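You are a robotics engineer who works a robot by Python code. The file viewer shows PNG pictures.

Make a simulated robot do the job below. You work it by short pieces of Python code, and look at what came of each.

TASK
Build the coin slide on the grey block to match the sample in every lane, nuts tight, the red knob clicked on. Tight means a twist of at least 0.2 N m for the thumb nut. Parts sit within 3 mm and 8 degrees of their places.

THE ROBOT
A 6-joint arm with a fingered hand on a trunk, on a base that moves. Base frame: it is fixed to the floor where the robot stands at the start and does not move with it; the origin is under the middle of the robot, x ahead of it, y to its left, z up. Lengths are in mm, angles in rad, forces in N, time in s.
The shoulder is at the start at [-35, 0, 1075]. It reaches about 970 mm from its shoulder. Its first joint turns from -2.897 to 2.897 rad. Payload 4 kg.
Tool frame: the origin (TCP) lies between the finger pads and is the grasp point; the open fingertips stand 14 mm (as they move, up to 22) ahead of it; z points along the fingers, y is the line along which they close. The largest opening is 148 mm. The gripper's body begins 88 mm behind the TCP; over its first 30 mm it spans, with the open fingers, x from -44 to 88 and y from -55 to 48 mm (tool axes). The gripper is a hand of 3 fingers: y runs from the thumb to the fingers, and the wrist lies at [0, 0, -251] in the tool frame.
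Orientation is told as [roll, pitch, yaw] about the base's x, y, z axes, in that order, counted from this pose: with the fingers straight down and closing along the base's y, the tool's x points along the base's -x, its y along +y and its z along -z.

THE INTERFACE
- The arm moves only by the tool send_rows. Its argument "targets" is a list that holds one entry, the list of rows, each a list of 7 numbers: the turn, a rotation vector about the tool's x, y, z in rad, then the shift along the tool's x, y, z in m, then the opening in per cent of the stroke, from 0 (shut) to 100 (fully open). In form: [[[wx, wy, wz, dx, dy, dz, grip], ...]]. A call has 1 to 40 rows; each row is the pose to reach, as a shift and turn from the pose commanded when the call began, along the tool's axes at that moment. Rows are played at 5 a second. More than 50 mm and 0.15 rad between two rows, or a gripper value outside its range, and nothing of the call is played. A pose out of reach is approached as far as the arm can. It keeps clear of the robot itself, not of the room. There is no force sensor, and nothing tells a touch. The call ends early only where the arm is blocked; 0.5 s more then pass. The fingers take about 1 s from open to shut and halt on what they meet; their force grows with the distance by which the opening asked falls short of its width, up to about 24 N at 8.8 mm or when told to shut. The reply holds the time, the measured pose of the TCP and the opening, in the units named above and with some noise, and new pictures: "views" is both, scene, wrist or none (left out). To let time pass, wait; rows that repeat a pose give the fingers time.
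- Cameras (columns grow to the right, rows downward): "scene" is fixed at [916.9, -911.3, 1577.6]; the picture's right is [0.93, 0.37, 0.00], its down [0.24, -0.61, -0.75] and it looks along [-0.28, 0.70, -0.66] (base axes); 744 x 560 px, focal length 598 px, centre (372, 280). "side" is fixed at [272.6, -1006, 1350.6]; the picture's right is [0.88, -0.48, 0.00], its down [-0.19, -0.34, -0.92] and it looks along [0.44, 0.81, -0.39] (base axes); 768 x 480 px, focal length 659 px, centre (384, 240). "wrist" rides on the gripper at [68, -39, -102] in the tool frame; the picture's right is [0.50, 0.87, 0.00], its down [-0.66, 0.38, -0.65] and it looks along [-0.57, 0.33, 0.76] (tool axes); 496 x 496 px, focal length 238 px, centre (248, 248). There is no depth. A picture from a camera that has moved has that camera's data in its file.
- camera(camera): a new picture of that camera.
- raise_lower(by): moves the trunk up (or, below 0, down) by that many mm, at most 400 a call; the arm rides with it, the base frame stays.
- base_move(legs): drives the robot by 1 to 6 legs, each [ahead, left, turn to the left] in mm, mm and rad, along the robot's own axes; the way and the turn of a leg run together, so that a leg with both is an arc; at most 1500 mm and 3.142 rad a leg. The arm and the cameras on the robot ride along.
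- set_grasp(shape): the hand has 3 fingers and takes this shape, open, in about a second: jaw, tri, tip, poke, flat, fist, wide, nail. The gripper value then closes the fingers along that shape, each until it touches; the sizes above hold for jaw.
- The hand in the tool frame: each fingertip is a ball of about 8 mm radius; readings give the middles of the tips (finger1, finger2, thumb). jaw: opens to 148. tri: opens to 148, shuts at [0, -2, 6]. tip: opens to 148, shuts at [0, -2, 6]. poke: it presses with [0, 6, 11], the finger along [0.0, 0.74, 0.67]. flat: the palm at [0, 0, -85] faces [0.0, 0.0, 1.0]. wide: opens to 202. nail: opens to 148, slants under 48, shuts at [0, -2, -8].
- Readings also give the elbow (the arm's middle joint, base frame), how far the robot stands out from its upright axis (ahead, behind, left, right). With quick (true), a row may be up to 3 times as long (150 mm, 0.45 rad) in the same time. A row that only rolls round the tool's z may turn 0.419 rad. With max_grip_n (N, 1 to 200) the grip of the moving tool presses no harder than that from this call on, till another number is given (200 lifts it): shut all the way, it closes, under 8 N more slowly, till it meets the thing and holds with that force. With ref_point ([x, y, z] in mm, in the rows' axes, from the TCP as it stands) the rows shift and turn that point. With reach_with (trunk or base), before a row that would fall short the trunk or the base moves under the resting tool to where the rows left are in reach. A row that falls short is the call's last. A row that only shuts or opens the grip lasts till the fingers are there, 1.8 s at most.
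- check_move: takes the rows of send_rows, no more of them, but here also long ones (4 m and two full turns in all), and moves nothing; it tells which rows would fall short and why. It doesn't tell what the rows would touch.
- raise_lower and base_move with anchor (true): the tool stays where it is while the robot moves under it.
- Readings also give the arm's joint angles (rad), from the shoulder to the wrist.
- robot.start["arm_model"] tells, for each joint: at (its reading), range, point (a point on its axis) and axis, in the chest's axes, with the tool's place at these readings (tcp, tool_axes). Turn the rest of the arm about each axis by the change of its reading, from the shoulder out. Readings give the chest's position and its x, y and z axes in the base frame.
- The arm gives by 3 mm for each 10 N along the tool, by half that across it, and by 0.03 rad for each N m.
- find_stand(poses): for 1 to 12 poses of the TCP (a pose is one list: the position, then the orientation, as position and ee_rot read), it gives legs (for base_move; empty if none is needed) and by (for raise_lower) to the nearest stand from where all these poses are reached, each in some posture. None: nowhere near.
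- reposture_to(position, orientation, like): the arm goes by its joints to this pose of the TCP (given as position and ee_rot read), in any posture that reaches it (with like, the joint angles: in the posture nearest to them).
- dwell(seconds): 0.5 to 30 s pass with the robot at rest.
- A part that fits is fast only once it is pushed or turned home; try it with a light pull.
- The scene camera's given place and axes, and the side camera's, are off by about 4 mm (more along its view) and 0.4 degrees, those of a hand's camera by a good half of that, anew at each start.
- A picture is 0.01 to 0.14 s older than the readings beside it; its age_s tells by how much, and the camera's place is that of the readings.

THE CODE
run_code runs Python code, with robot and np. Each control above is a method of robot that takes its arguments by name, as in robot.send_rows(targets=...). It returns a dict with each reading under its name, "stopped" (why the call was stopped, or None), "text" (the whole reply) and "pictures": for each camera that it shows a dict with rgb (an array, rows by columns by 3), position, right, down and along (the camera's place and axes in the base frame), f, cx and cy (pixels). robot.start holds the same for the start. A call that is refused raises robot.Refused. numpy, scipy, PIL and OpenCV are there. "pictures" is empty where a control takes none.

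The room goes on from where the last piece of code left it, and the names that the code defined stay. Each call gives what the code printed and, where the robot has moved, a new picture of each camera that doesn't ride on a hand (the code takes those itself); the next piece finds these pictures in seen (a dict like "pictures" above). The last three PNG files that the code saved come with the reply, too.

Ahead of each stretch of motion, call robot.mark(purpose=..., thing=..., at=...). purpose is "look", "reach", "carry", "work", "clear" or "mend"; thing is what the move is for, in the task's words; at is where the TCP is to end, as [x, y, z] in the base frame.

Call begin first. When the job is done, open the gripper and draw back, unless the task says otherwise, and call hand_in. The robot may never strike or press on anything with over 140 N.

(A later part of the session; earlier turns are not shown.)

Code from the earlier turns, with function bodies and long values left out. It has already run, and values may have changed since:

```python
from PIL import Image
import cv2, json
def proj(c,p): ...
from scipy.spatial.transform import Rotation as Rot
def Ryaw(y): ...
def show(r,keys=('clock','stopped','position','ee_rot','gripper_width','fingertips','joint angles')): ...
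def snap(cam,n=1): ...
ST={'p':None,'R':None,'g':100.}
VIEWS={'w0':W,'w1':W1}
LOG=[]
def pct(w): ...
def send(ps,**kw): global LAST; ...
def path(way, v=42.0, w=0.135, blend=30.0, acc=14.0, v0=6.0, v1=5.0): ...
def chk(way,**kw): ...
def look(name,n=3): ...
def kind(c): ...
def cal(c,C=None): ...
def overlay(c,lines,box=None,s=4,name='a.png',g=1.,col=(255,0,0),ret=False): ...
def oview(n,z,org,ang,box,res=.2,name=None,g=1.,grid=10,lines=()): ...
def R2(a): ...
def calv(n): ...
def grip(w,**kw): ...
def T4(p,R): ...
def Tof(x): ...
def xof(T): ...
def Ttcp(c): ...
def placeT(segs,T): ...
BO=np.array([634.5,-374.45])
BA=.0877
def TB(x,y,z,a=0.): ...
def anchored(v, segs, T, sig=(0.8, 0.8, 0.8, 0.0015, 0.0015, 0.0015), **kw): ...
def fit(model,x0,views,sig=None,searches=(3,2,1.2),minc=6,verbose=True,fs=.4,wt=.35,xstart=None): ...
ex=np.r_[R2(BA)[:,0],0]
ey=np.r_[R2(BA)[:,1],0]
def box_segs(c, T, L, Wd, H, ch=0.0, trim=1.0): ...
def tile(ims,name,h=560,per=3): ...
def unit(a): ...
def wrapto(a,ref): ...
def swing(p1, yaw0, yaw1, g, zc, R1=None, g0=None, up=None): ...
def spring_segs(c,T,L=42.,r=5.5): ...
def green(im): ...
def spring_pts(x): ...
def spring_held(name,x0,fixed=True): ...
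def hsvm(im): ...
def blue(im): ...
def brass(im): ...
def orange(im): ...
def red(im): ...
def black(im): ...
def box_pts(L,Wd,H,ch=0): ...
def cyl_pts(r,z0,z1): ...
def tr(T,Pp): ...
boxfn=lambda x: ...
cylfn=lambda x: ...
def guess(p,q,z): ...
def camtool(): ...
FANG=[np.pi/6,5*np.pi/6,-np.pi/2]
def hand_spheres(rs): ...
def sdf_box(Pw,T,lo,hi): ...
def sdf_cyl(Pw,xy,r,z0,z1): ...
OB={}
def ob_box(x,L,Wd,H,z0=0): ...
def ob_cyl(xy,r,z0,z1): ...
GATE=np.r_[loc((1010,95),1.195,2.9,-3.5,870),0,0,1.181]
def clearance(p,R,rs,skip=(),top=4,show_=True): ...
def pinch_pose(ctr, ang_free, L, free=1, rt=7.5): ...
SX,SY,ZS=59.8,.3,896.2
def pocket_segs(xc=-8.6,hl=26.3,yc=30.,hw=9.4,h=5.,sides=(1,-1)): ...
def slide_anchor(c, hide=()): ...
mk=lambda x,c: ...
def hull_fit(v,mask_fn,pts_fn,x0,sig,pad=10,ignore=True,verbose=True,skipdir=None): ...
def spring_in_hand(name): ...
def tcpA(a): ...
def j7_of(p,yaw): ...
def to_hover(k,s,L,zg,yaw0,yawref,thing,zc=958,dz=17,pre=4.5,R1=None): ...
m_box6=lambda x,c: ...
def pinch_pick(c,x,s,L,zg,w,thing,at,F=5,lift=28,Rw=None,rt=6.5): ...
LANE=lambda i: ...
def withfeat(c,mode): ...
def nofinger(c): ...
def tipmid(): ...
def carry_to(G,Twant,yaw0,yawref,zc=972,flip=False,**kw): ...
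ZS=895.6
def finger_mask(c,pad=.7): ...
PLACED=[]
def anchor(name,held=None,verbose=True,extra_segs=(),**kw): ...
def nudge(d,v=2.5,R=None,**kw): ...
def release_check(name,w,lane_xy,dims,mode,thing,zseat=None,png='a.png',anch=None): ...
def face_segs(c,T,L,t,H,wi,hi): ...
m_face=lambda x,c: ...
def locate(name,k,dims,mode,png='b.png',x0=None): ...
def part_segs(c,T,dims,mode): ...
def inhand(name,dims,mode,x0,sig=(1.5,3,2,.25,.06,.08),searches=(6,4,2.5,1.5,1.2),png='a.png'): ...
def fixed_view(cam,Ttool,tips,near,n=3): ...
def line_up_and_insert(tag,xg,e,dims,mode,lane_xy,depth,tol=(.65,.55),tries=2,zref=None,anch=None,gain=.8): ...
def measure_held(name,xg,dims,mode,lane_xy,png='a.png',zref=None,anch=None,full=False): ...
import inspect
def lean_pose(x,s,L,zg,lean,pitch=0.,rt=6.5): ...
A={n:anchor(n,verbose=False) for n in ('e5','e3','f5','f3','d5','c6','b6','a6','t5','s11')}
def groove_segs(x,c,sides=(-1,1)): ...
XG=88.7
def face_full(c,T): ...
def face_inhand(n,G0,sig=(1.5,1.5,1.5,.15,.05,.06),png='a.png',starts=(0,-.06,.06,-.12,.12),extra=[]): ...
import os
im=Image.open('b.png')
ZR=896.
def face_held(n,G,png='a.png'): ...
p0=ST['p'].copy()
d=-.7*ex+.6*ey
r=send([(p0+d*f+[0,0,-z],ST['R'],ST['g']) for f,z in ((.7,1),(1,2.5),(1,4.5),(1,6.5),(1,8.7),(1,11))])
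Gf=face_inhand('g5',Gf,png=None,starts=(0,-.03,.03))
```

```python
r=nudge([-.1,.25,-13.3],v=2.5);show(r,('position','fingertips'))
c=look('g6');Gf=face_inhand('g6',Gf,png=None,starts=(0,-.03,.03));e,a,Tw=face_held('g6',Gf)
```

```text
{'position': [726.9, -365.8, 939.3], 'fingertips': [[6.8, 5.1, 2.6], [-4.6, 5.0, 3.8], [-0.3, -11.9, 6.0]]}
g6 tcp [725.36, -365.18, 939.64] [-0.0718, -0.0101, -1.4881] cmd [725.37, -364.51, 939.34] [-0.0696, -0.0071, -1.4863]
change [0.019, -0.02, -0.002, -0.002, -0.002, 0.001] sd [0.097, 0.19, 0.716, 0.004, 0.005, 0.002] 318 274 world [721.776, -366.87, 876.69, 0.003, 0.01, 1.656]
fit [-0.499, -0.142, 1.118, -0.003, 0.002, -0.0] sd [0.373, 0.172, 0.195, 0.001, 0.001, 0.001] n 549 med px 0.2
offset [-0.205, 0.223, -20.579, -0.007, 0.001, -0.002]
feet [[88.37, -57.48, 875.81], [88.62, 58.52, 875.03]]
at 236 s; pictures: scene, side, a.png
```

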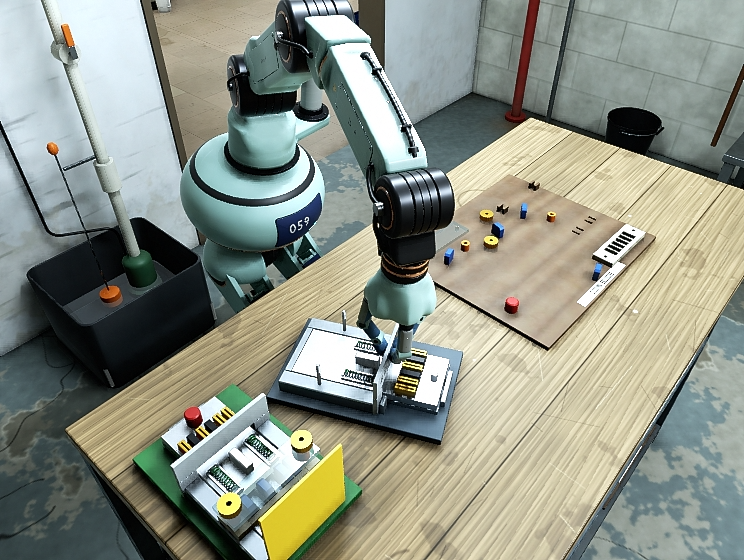

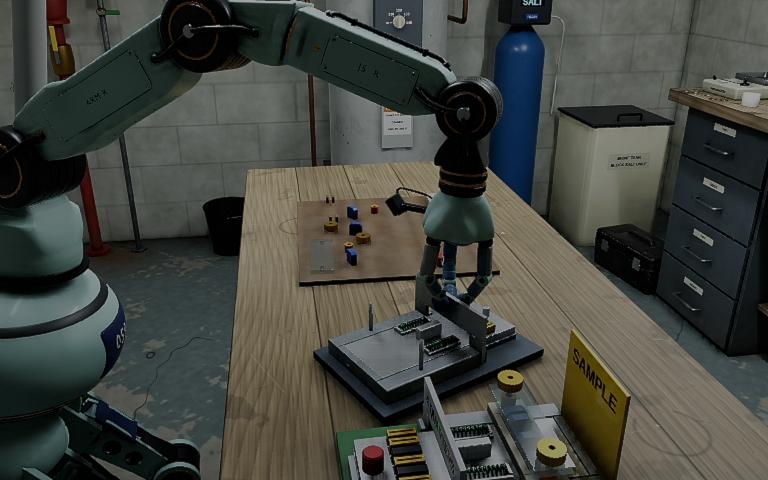

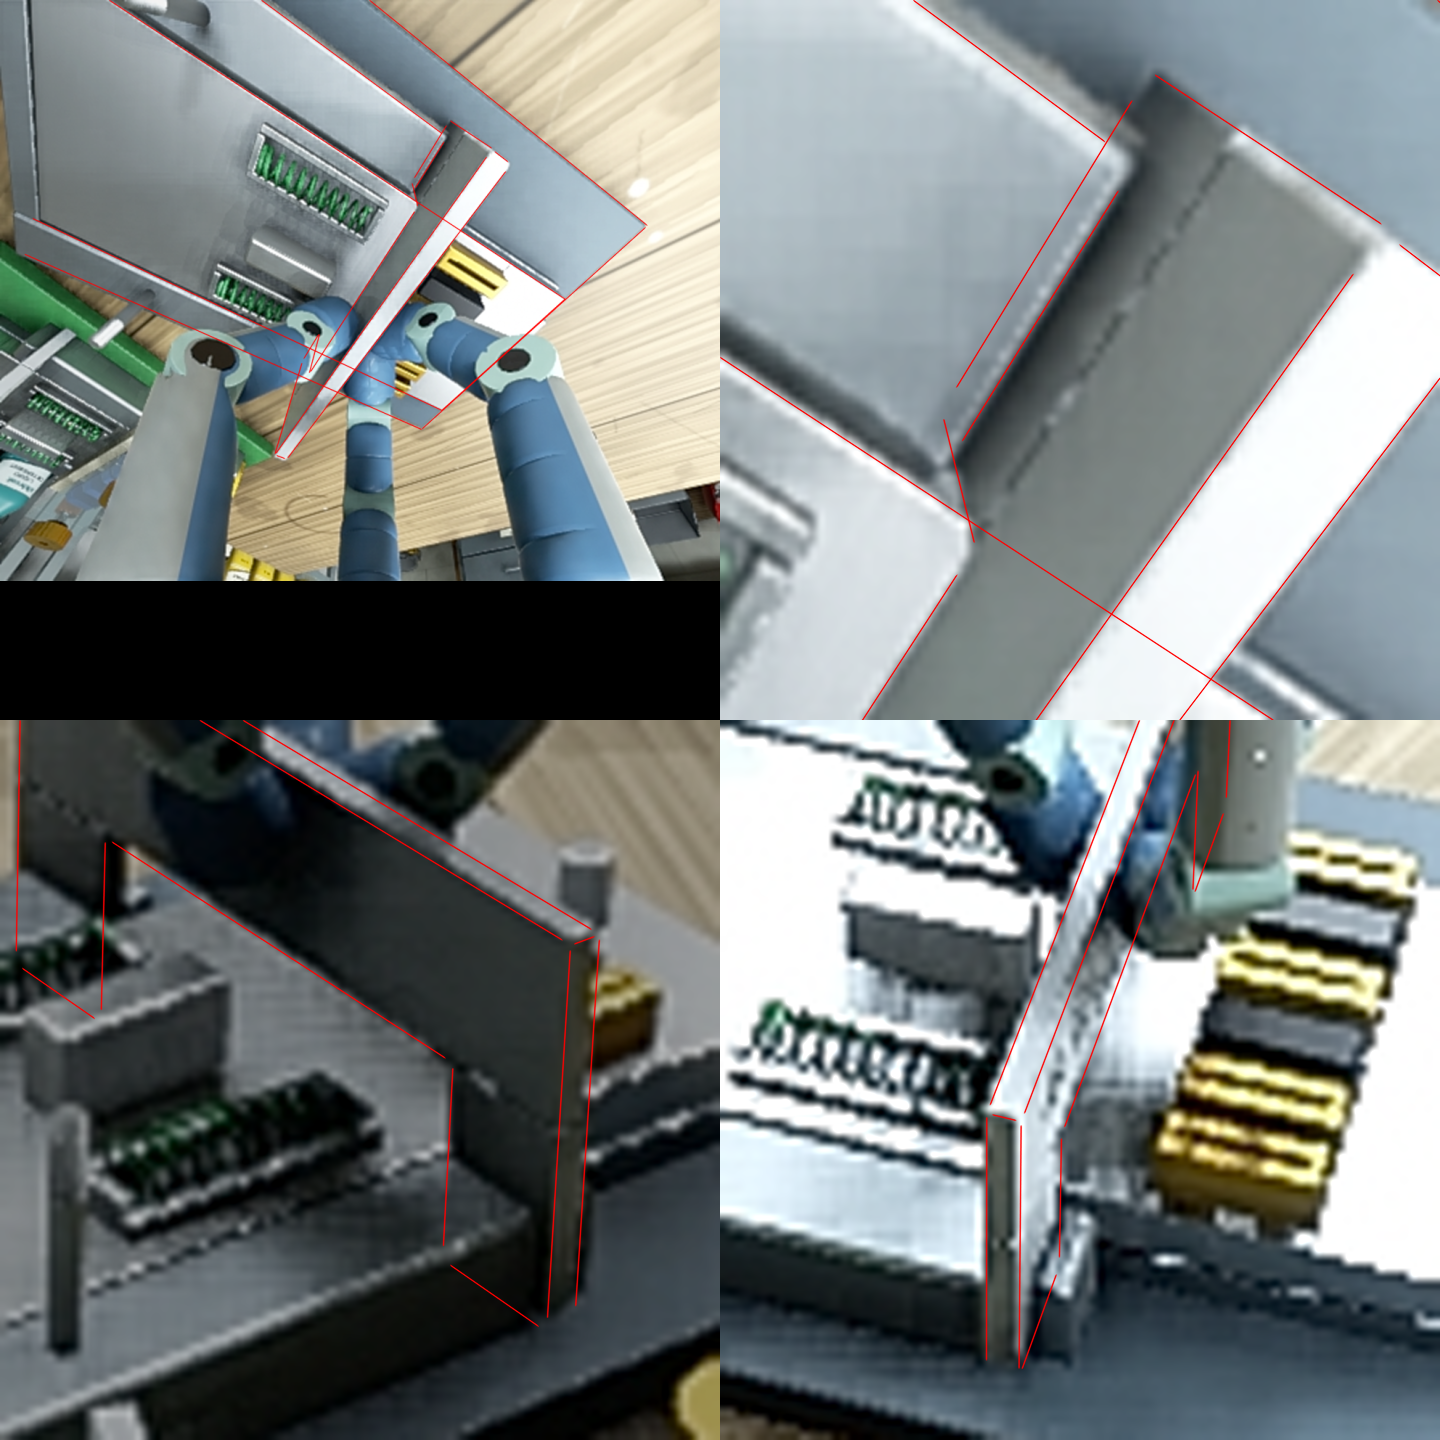

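```python
robot.mark(purpose='clear',thing='face plate',at=(ST['p']+[0,0,50]).round(1).tolist())
r=grip(34);show(r,('position','gripper_width','fingertips'))
c=look('g7');Gf2=face_inhand('g7',Gf,png=None,starts=(0,-.03,.03));e,a,Tw=face_held('g7',Gf2)
TFACE=Tw.copy();OB['face']=ob_box(xof(TFACE),143,6,71)
for l in LOG:
    if l.get('stopped'): print(l['stopped'],l['text'][:900])
```

```text
{'position': [726.9, -365.8, 939.4], 'gripper_width': 34.2, 'fingertips': [[21.3, 12.9, 5.6], [-21.2, 13.4, 5.5], [-0.5, -25.7, 6.0]]}
g7 tcp [725.39, -365.13, 939.78] [-0.0716, -0.0106, -1.4881] cmd [725.37, -364.51, 939.34] [-0.0696, -0.0071, -1.4863]
change [0.072, -0.03, -1.837, -0.002, 0.001, 0.005] sd [0.097, 0.174, 0.656, 0.003, 0.005, 0.002] 387 339 world [721.953, -366.853, 874.992, 0.001, 0.012, 1.661]
fit [-0.386, -0.192, 1.09, -0.003, 0.002, -0.0] sd [0.363, 0.169, 0.194, 0.001, 0.001, 0.001] n 561 med px 0.22
offset [-0.102, 0.293, -22.245, -0.008, -0.001, 0.002]
feet [[88.73, -57.4, 874.25], [88.47, 58.59, 873.26]]
at 237 s; pictures: scene, side, a.png
```

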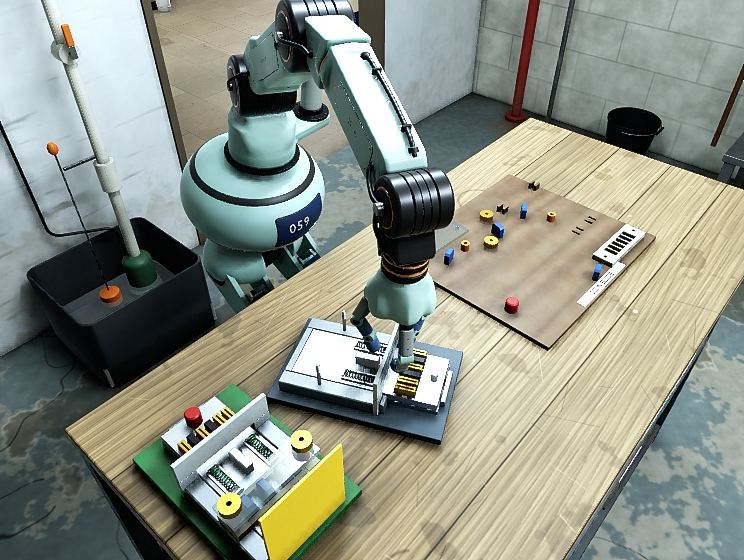

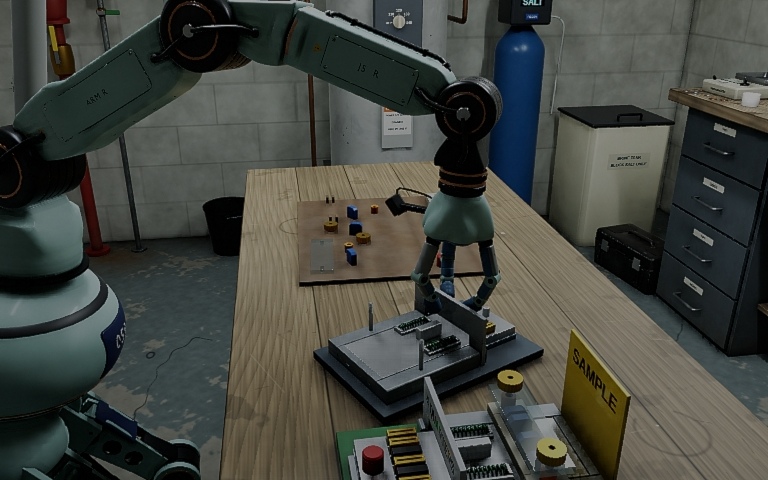

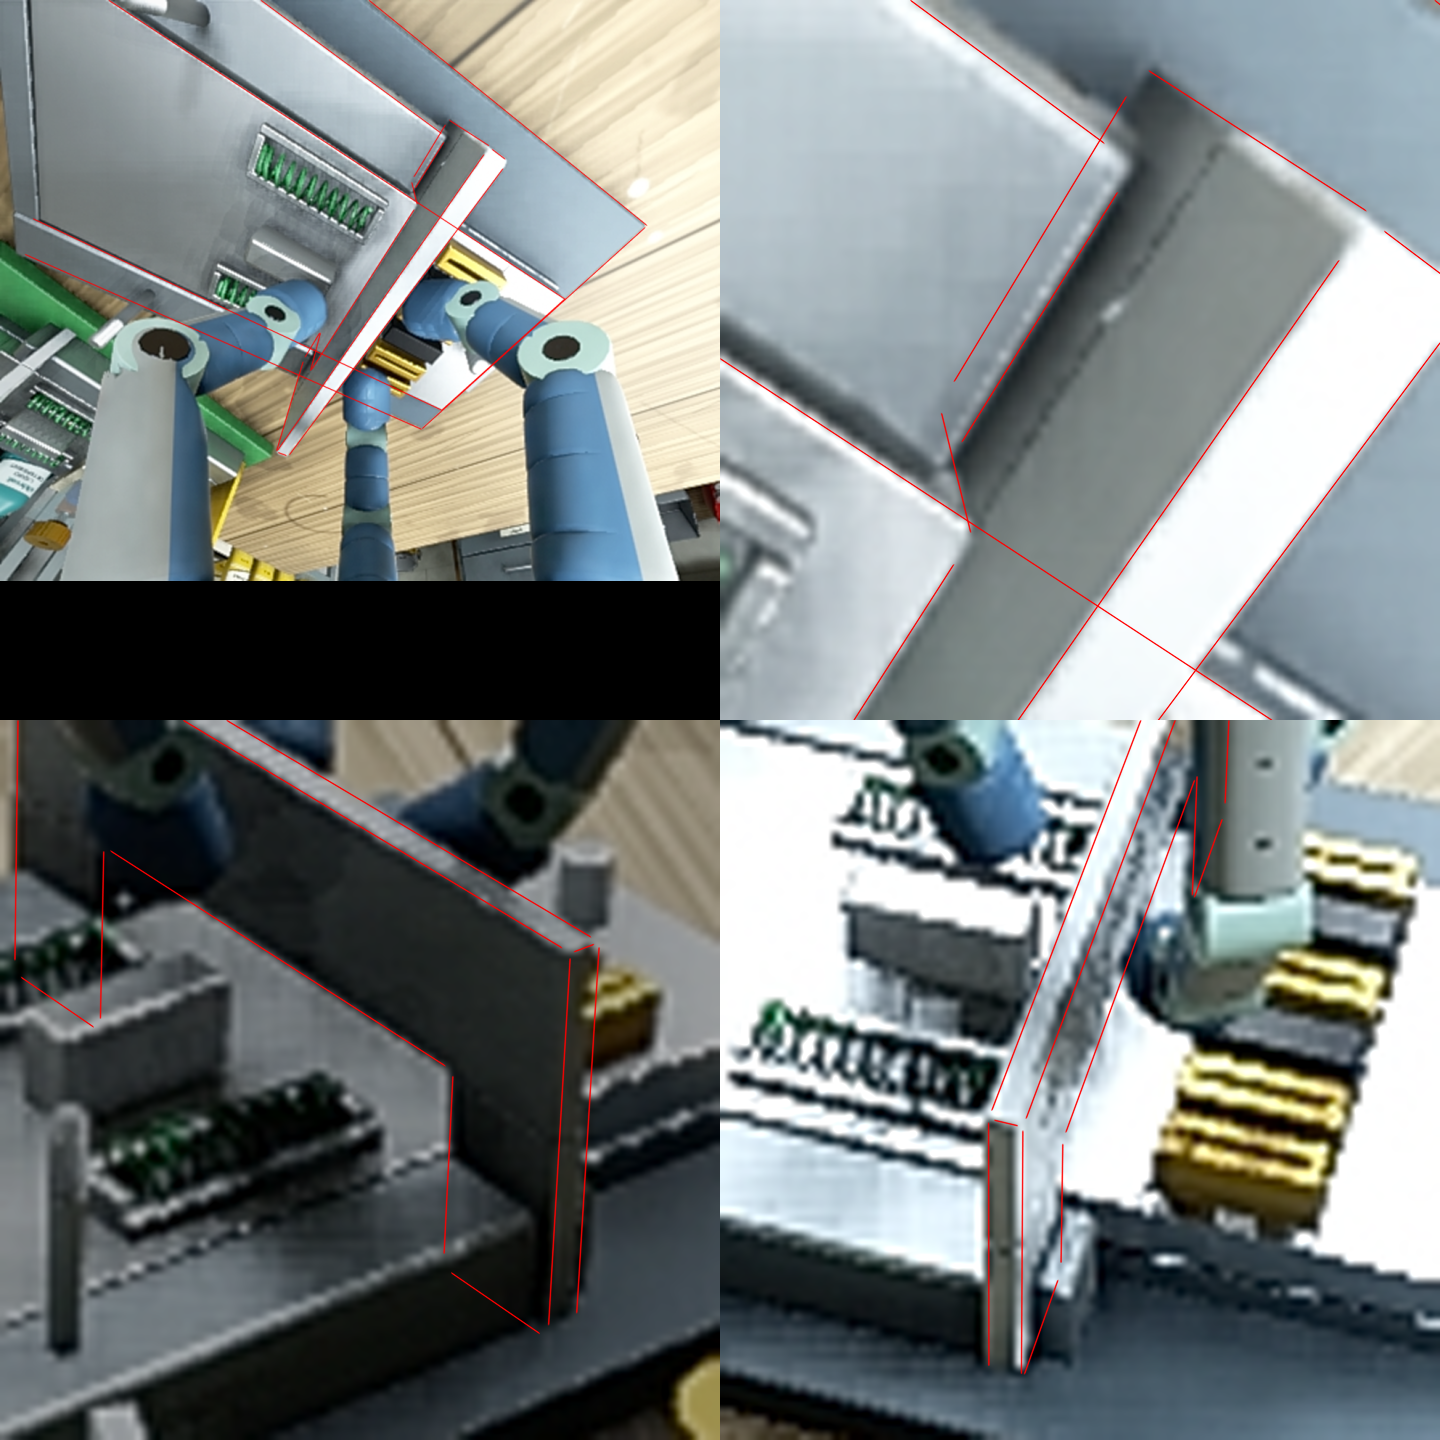

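```python
Tg=Tof(GATE[:6]);res=[]
for n,v in VIEWS.items():
    try: c=calv(n)
    except Exception as ex_: continue
    if kind(c)!='wrist': continue
    P=tr(Tg,[[-66,0,12],[0,0,12],[66,0,12]]);uv=proj(c,P);d=(P-c['position'])@c['along']
    if (d>0).all() and (uv>0).all() and (uv<496).all(): res.append((round(np.linalg.norm(P[1]-c['position'])),n,uv[1].round().tolist()))
res.sort();print(res[:12])
ims=[]
for d,n,uv in res[:6]:
    c=calv(n);u,v=uv;h=90
    im=overlay(c,[],box=(u-h,v-h,u+h,v+h),s=3.3,ret=True,g=.9);cv2.putText(im,n,(5,20),0,.7,(255,0,0),2);ims.append(im)
tile(ims,'a.png',h=590,per=3)
S_=calv(snap('scene',4));D_=calv(snap('side',4))
tile([overlay(S_,[],box=(590,215,655,275),s=12,ret=True),overlay(S_,[],box=(205,420,325,530),s=7,ret=True),overlay(D_,[],box=(470,360,600,480),s=6,ret=True,g=.7)],'b.png',h=640,per=3)
```

```text
[(139, 's5', [394.0, 198.0]), (149, 's4', [384.0, 184.0]), (161, 's6', [372.0, 175.0]), (165, 't2', [431.0, 139.0]), (332, 'g1', [423.0, 278.0]), (339, 'c1', [248.0, 365.0]), (340, 'c2', [245.0, 362.0]), (342, 'g3', [409.0, 268.0]), (342, 'g3b', [409.0, 268.0]), (380, 'e1', [92.0, 315.0]), (388, 'e2', [108.0, 310.0]), (446, 'a1', [417.0, 379.0])]
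at 237 s; pictures: a.png, b.png
```

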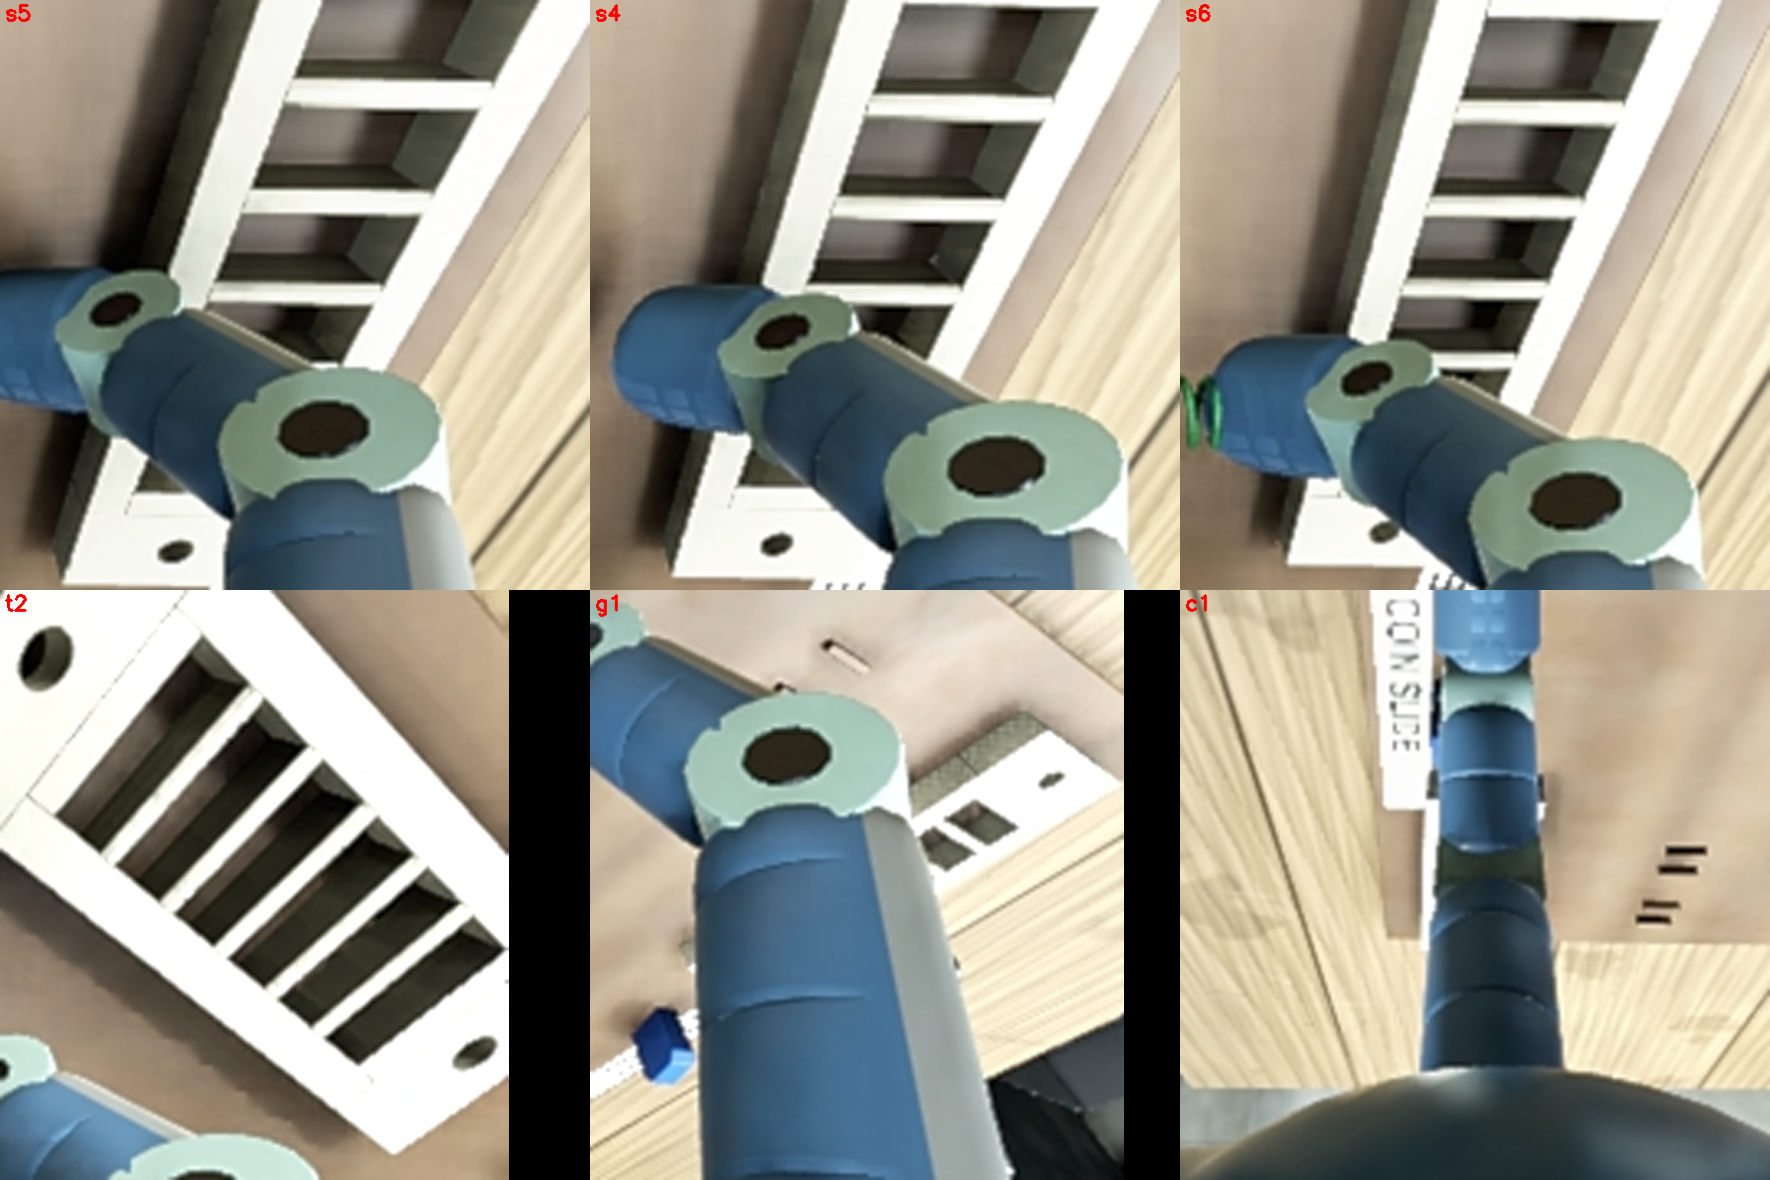

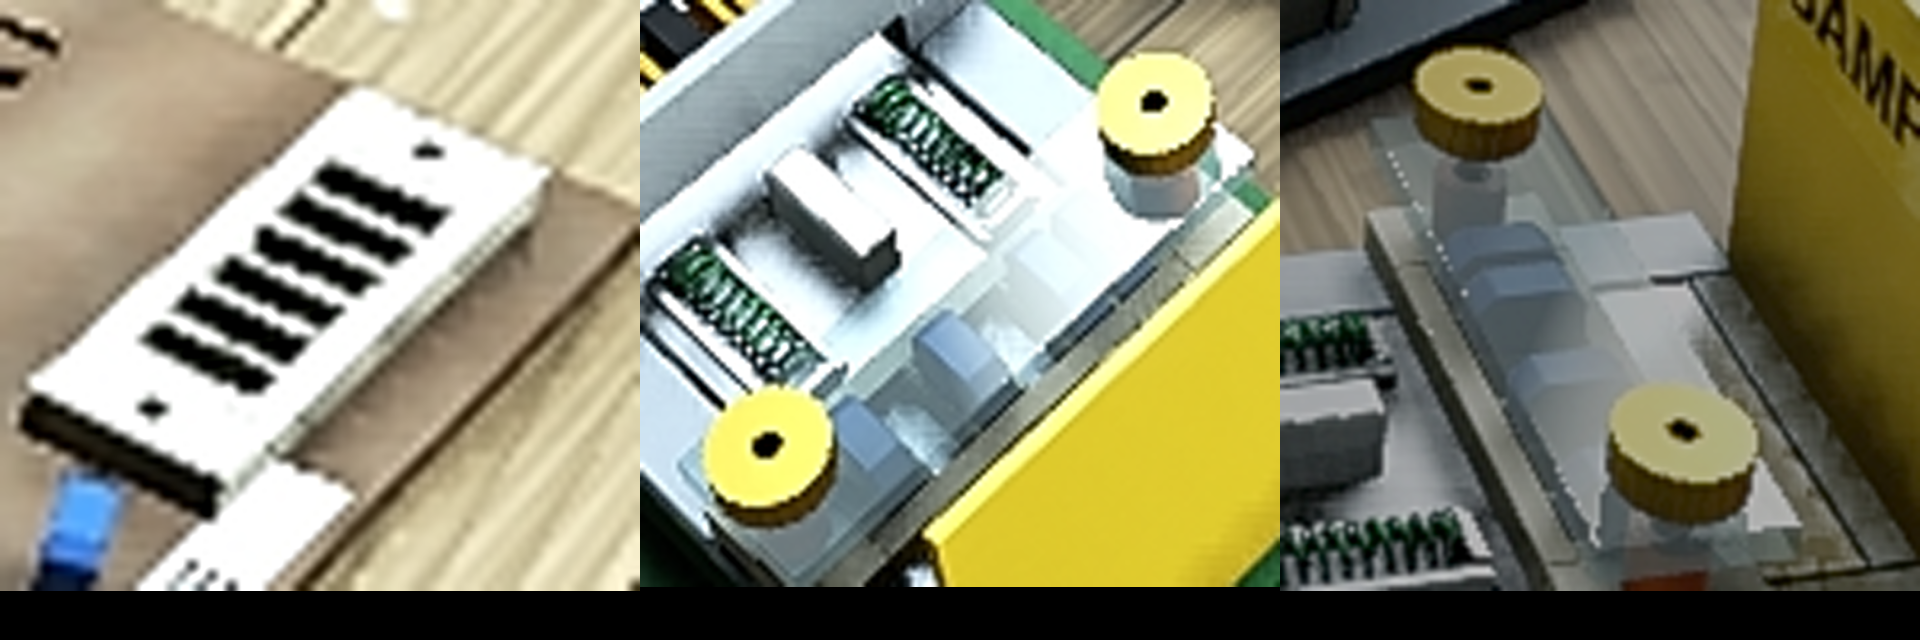

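```python
def ring(cx,cy,z,r,n=10,pol=0):
    a=np.linspace(0,2*np.pi,n+1);return [((cx+r*np.cos(a[i]),cy+r*np.sin(a[i]),z),(cx+r*np.cos(a[i+1]),cy+r*np.sin(a[i+1]),z),pol) for i in range(n)]
def gate_segs(c,T,L,Wd,H,sl,sw,hy,hr,off=0.,hoff=0.,bottom=True):
    S_=[]
    for i in range(6):
        x=(i-2.5)*14
        S_+=[((x+k*sw/2,off-sl/2+1,H),(x+k*sw/2,off+sl/2-1,H),0) for k in (-1,1)]+[((x-sw/2+1,off+k*sl/2,H),(x+sw/2-1,off+k*sl/2,H),0) for k in (-1,1)]
    for k in (-1,1): S_+=ring(k*hy,hoff,H,hr/np.cos(np.pi/8)*.975,8)
    return box_segs(c,T,L,Wd,H)+placeT(S_,T)
vs=[calv(n) for n in ('s5','s4','s6','t2')]
def m_g(x,c):
    i=[id(v) for v in vs].index(id(c));d=np.r_[x[15+3*i:18+3*i],0,0,0]
    return gate_segs(c,Tof(x[:6]+d),*x[6:15])
x0=np.r_[GATE[:6],132,40,12,26,11,56,3.3,0,0,np.zeros(12)]
xx=fit(m_g,x0,vs,sig=[3,3,.3,0,0,.03,3,2,2,2,1,1,1,1,1]+[.7]*12,searches=(4,3,2,1.2))
tile([overlay(c,[[P,Q] for P,Q,p in m_g(xx,c) if p is not None],s=3,ret=True) for c in (vs[0],vs[3])],'a.png',h=900,per=2)
```

```text
fit [1014.251, 96.07, 870.229, 0.0, 0.0, 1.183, 131.91, 40.242, 10.308, 25.434, 10.554, 55.965, 3.504, 0.002, -0.009, 0.232, 0.342, 0.924, -0.222, -0.461, 0.162, 0.461, 0.642, 0.216, -0.477, -0.543, -0.057] sd [0.352, 0.36, 0.243, 0.0, 0.0, 0.001, 0.145, 0.068, 0.102, 0.08, 0.049, 0.081, 0.045, 0.042, 0.069, 0.352, 0.35, 0.267, 0.353, 0.35, 0.28, 0.353, 0.351, 0.289, 0.357, 0.353, 0.272] n 2656 med px 0.14
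at 237 s; pictures: a.png
```

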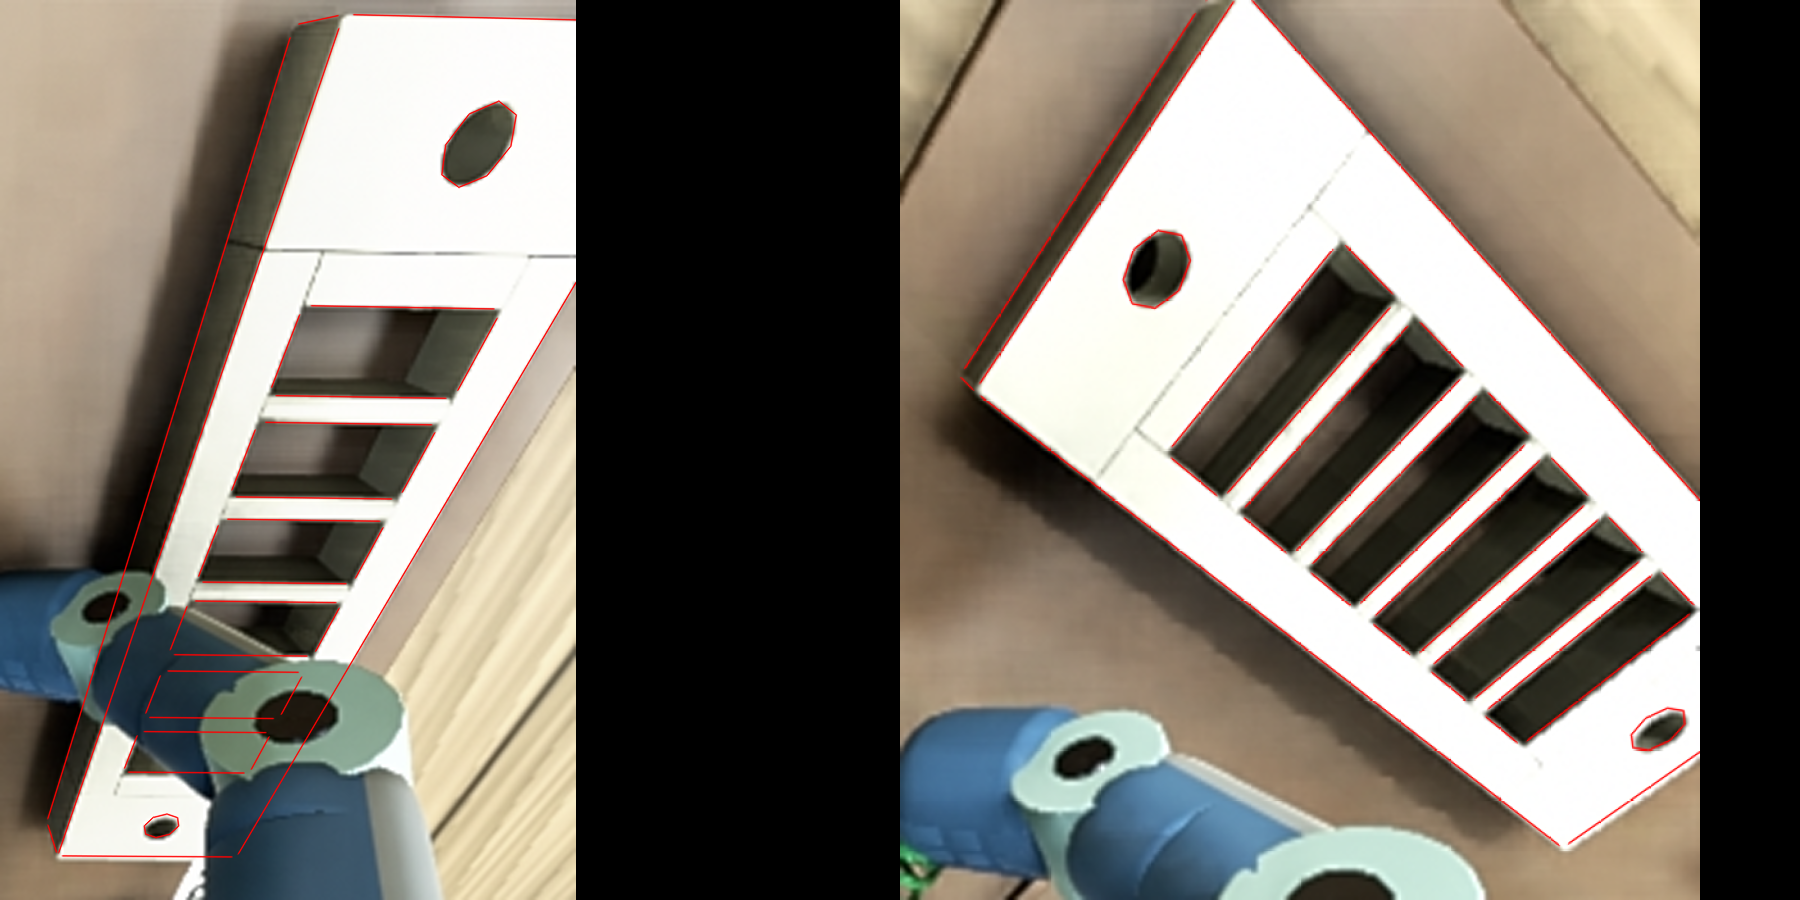

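```python
GATE=xx[:6].copy();GATE[2]=870.;GD=(132.,40.1,10.3,25.5,10.6,56.,3.5)
OB['gate']=ob_box(GATE,132,40,10.3)
def tri_pose(T,odd,side,W,zg,along=0.,rt=7.,r=None):
    # one finger (odd) on the long face at local y=side*W/2, the other two on the opposite face
    r=(W+2*rt)/1.5 if r is None else r
    ang=xof(T)[5]+side*np.pi/2;yaw=ang-(np.pi-FANG[odd])
    return (T@[along,side*(W/2+rt-r),zg,1])[:3],yaw,r
for al in (0,-10,-14,-18):
    p,yw,r_=tri_pose(Tof(GATE),0,-1,40,13.6,al);print('pick',p.round(1),round(wrapto(yw,-3),3),r_,end=' ');clearance(p,Ryaw(yw),r_+6,skip=('gate','board'))
    for dz in (0,3,6,9):
        p,yw,r_=tri_pose(TB(0,0,ZR+dz,np.pi/2),0,-1,40,13.6,al);print('   ',al,dz,round(wrapto(yw,-3),3),end=' ');clearance(p,Ryaw(yw),r_+3,skip=('gate','board'))
print(robot.start['arm_model'])
a=A['e5'];oview(a,ZS+3,BO,BA,(0,90,-50,50),res=.1,name='a.png') if False else None
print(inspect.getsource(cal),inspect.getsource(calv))
```

```text
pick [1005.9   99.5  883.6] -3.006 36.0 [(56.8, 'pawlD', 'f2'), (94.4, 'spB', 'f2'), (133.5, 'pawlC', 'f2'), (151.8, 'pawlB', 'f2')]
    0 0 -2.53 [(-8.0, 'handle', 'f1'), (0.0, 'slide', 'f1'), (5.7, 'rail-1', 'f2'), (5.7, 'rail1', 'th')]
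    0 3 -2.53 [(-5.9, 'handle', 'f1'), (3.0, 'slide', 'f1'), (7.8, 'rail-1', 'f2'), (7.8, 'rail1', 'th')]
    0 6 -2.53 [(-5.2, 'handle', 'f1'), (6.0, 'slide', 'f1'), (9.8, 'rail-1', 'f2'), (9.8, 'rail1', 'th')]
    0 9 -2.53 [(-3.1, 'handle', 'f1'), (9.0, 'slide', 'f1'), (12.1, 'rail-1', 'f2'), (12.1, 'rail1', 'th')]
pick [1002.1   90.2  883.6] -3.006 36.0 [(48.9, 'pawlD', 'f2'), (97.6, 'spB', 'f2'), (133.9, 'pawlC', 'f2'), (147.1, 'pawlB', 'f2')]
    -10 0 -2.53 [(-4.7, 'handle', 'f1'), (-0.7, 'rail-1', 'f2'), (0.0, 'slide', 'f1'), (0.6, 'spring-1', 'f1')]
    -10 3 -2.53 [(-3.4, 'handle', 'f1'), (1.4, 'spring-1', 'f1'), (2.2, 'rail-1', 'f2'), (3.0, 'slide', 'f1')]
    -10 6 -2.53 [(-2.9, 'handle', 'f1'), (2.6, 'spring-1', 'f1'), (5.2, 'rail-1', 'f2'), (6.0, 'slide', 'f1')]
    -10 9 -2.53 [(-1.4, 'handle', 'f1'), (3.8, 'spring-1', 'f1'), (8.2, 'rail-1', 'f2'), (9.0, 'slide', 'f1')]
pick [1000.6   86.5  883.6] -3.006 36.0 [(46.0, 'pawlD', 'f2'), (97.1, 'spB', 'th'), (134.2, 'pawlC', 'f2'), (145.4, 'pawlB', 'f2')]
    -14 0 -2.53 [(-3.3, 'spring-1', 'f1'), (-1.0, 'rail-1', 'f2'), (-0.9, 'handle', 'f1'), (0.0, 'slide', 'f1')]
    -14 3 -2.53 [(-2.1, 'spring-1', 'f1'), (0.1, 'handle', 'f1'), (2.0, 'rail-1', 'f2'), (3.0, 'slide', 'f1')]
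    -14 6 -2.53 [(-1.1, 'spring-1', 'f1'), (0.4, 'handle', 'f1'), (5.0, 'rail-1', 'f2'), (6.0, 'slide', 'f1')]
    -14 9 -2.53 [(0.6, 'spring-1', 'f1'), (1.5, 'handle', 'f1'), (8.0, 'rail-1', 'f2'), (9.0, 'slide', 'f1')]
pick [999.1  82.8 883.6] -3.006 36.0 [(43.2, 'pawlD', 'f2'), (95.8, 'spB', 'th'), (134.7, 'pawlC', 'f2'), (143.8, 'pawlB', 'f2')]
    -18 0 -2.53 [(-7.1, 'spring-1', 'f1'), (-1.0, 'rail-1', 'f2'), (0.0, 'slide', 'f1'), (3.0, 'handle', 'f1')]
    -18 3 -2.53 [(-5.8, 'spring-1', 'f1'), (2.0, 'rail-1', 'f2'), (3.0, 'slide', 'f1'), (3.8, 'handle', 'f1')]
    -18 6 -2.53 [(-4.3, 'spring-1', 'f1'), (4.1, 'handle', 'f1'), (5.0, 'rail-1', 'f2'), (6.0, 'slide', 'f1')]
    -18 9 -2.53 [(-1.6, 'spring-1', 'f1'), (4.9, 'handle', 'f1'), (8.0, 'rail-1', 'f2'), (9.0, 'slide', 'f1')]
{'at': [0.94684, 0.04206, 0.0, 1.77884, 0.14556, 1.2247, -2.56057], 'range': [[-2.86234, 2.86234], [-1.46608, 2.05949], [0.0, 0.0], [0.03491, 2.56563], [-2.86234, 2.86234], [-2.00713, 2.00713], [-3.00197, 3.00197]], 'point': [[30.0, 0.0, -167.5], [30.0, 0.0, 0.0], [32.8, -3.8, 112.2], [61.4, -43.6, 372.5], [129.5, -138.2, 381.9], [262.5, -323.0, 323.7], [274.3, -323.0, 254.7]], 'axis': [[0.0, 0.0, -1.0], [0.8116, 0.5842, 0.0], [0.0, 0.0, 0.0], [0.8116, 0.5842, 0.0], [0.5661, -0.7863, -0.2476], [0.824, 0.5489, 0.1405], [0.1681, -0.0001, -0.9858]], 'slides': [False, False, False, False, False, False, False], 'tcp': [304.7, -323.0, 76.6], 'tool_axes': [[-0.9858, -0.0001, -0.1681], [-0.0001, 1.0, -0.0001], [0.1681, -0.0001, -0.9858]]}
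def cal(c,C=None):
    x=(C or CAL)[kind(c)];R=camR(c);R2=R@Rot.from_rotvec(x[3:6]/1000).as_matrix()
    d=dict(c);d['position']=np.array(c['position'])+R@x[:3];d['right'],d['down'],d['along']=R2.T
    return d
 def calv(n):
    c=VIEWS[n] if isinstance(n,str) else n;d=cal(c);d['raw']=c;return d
at 237 s; pictures: none, as the robot has not moved
```

```python
A['g7']=a
vs=[A[n] for n in ('e5','e3','a6','b6','g7','s11')]
def m_h(x,c): return box_segs(c,TB(x[0],x[1],ZS),x[2],x[3],x[4])
xh=fit(m_h,[54,.3,36,10,17],vs,sig=[2,1,3,2,3],searches=(4,3,2,1.2))
def m_s(x,c):
    S_=[]
    for s in (-1,1):
        S_+=[g for g in box_segs(c,TB(x[0],SY+s*x[1],ZS),x[2],x[3],x[4])]
    return S_
xs=fit(m_s,[48,26,54,18,3],vs,sig=[3,2,4,3,2],searches=(5,4,3,2,1.2))
ims=[]
for c in vs[:1]+vs[3:6]:
    u,v=proj(c,TB(48,0,ZS)[:3,3]);ims.append(overlay(c,[[P,Q] for P,Q,p in m_h(xh,c)+m_s(xs,c) if p is not None],box=(u-100,v-100,u+100,v+100),s=4,ret=True,g=1.2))
tile(ims,'a.png',h=800,per=2)
g=np.array([[x,y,z] for x in np.arange(0,100,1.) for y in np.arange(-45,0,1.) for z in np.arange(890,920,1.)]);Pw=tr(TB(0,0,0),g)
for k in ('handle','spring-1'):
    i=OB[k](Pw)<=0;print(k,g[i].min(0),g[i].max(0))
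```

```text
fit [54.237, 1.015, 36.216, 10.167, 16.479] sd [0.063, 0.029, 0.131, 0.05, 0.12] n 803 med px 0.27
fit [50.217, 28.98, 51.636, 16.262, 4.533] sd [0.044, 0.019, 0.093, 0.033, 0.061] n 2167 med px 0.27
handle [ 37.  -4. 896.] [ 72.  -1. 911.]
spring-1 [ 26. -39. 896.] [ 78. -21. 906.]
at 237 s; pictures: a.png
```

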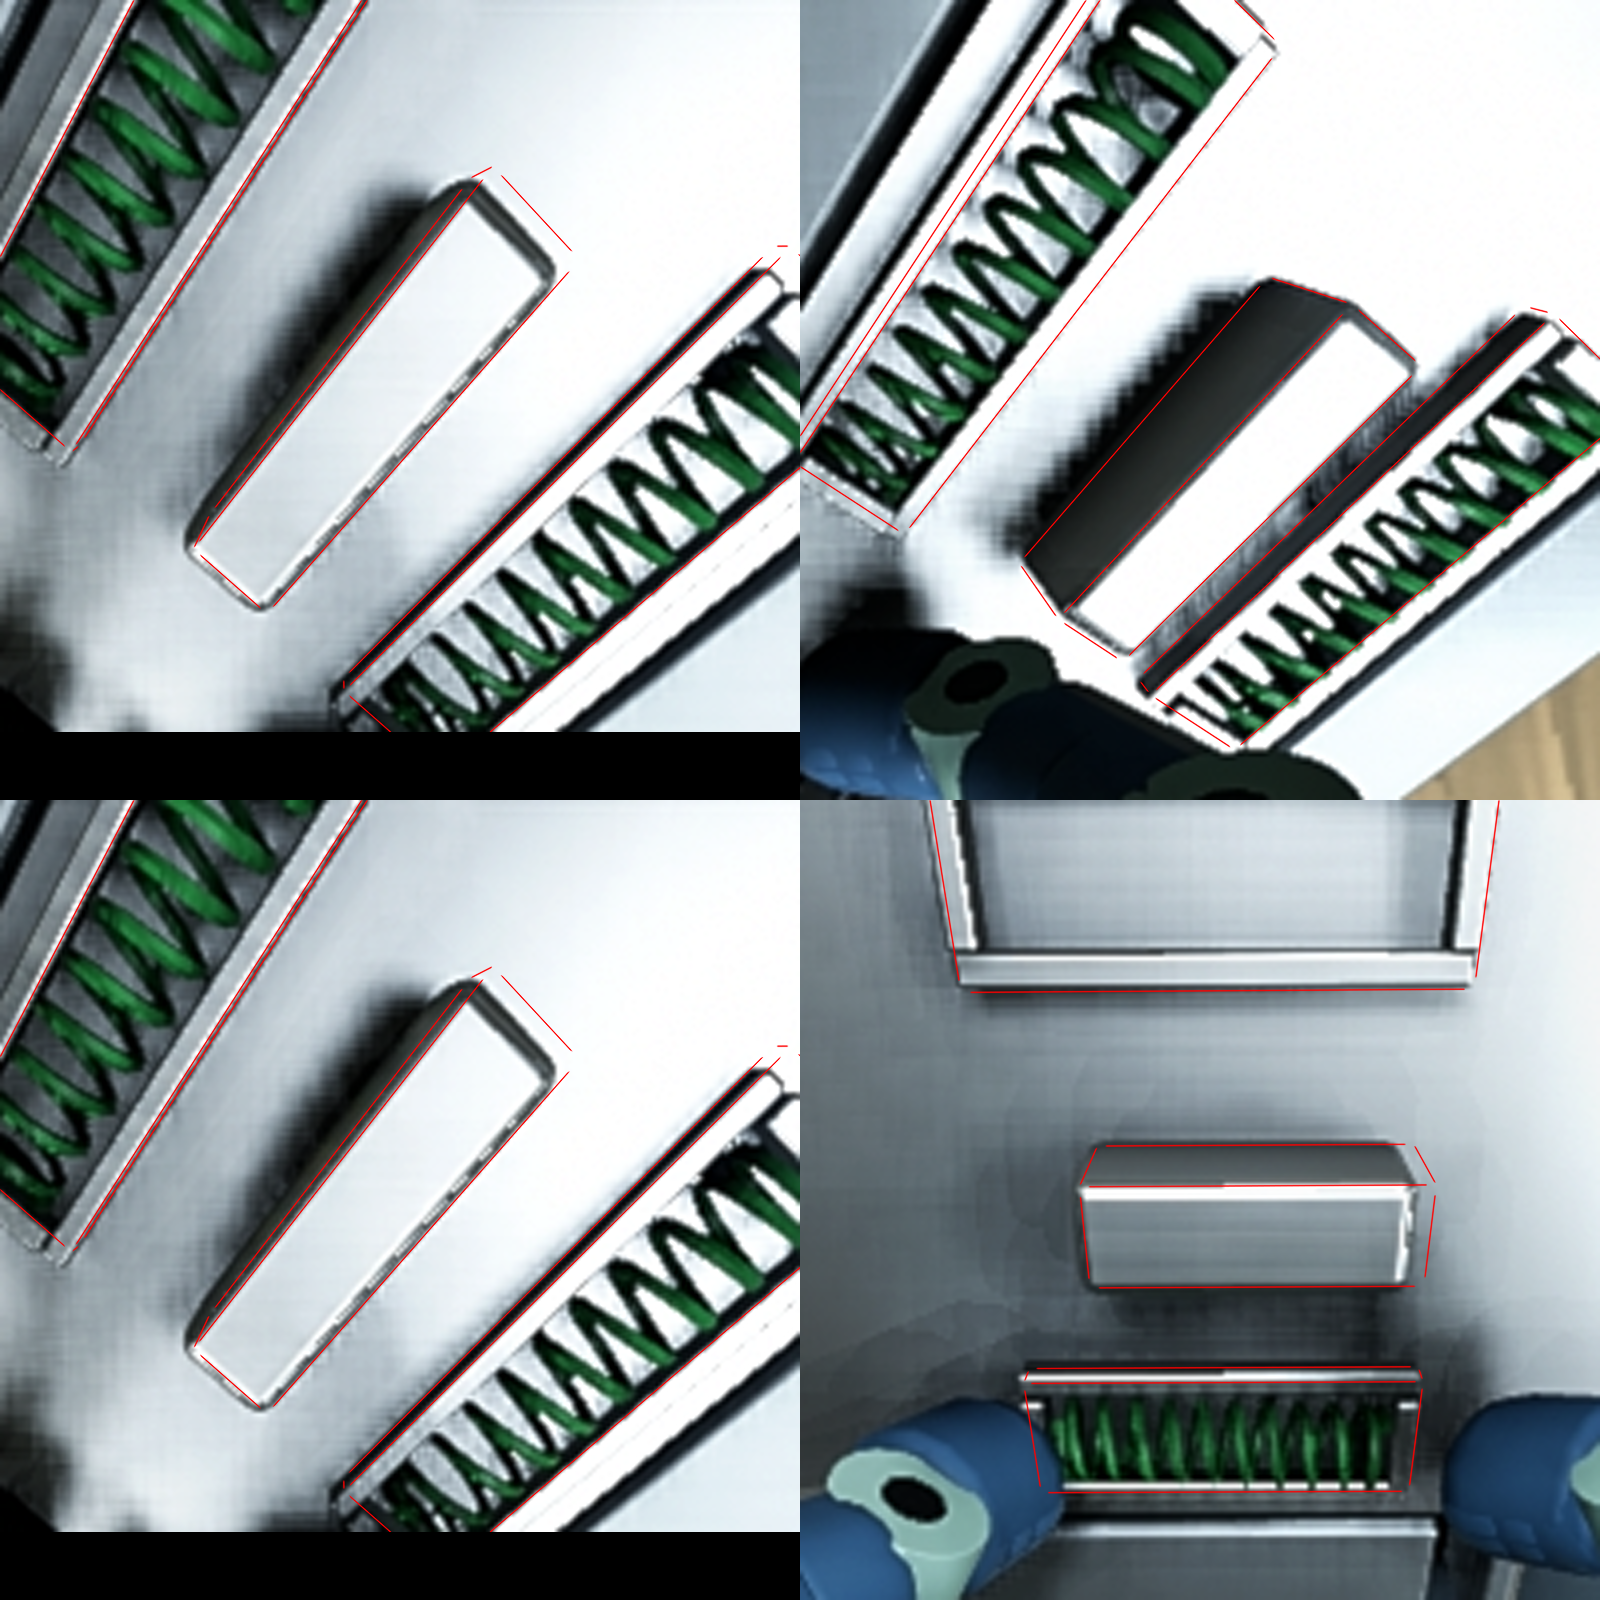

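```python
OB['handle']=ob_box(xof(TB(53.8,1,ZS)),35,10.2,16.5)
for s in (-1,1):
    OB['rim%d'%s]=ob_box(xof(TB(50.2,SY+s*29,ZS)),52,16.3,4.5);OB['spring%d'%s]=ob_box(xof(TB(50.2,SY+s*29,ZS)),46,9,10)
AL=-14.
for dz in (0,2,4):
    p,yw,r_=tri_pose(TB(0,0,ZR+dz,np.pi/2),0,-1,40,13.6,AL);clearance(p,Ryaw(yw),r_+3,skip=('gate','board'),top=5)
pg,yw,r_=tri_pose(Tof(GATE),0,-1,40,13.6,AL);yw=wrapto(yw,-3)
hd=-.297;leg=[2.,170.,0.];dB=np.r_[leg[0]*np.cos(hd)-leg[1]*np.sin(hd),leg[0]*np.sin(hd)+leg[1]*np.cos(hd),0]
ppre=np.r_[pg[:2],928.]-dB
way=swing(ppre,-1.486,yw,pct(2*(r_+6-8)),985);ps=path(way,v1=4)
print(ppre,len(ps),sorted(clearance(p,R,g*1.48/2+8,show_=False)[0] for p,R,g in ps[2:])[:3]);chk(way)
```

```text
[(-1.0, 'rail-1', 'f2'), (-0.6, 'rim-1', 'f1'), (-0.1, 'handle', 'f1'), (0.0, 'slide', 'f1'), (0.8, 'spring-1', 'f1')]
[(0.3, 'handle', 'f1'), (0.6, 'rim-1', 'f1'), (1.0, 'rail-1', 'f2'), (1.4, 'spring-1', 'f1'), (2.0, 'slide', 'f1')]
[(1.0, 'handle', 'f1'), (2.0, 'rim-1', 'f1'), (2.3, 'spring-1', 'f1'), (3.0, 'rail-1', 'f2'), (4.0, 'slide', 'f1')]
[949.  -75.5 928. ] 19 [(21.4, 'face', 'f2'), (28.3, 'face', 'th'), (29.4, 'face', 'th')]
18 every row is in reach
fingertips at the last pose, as now bent (base frame): [[972.0, -85.0, 922.0], [931.0, -92.0, 922.0], [946.0, -51.0, 922.0]]
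at 237 s; pictures: scene, side
```

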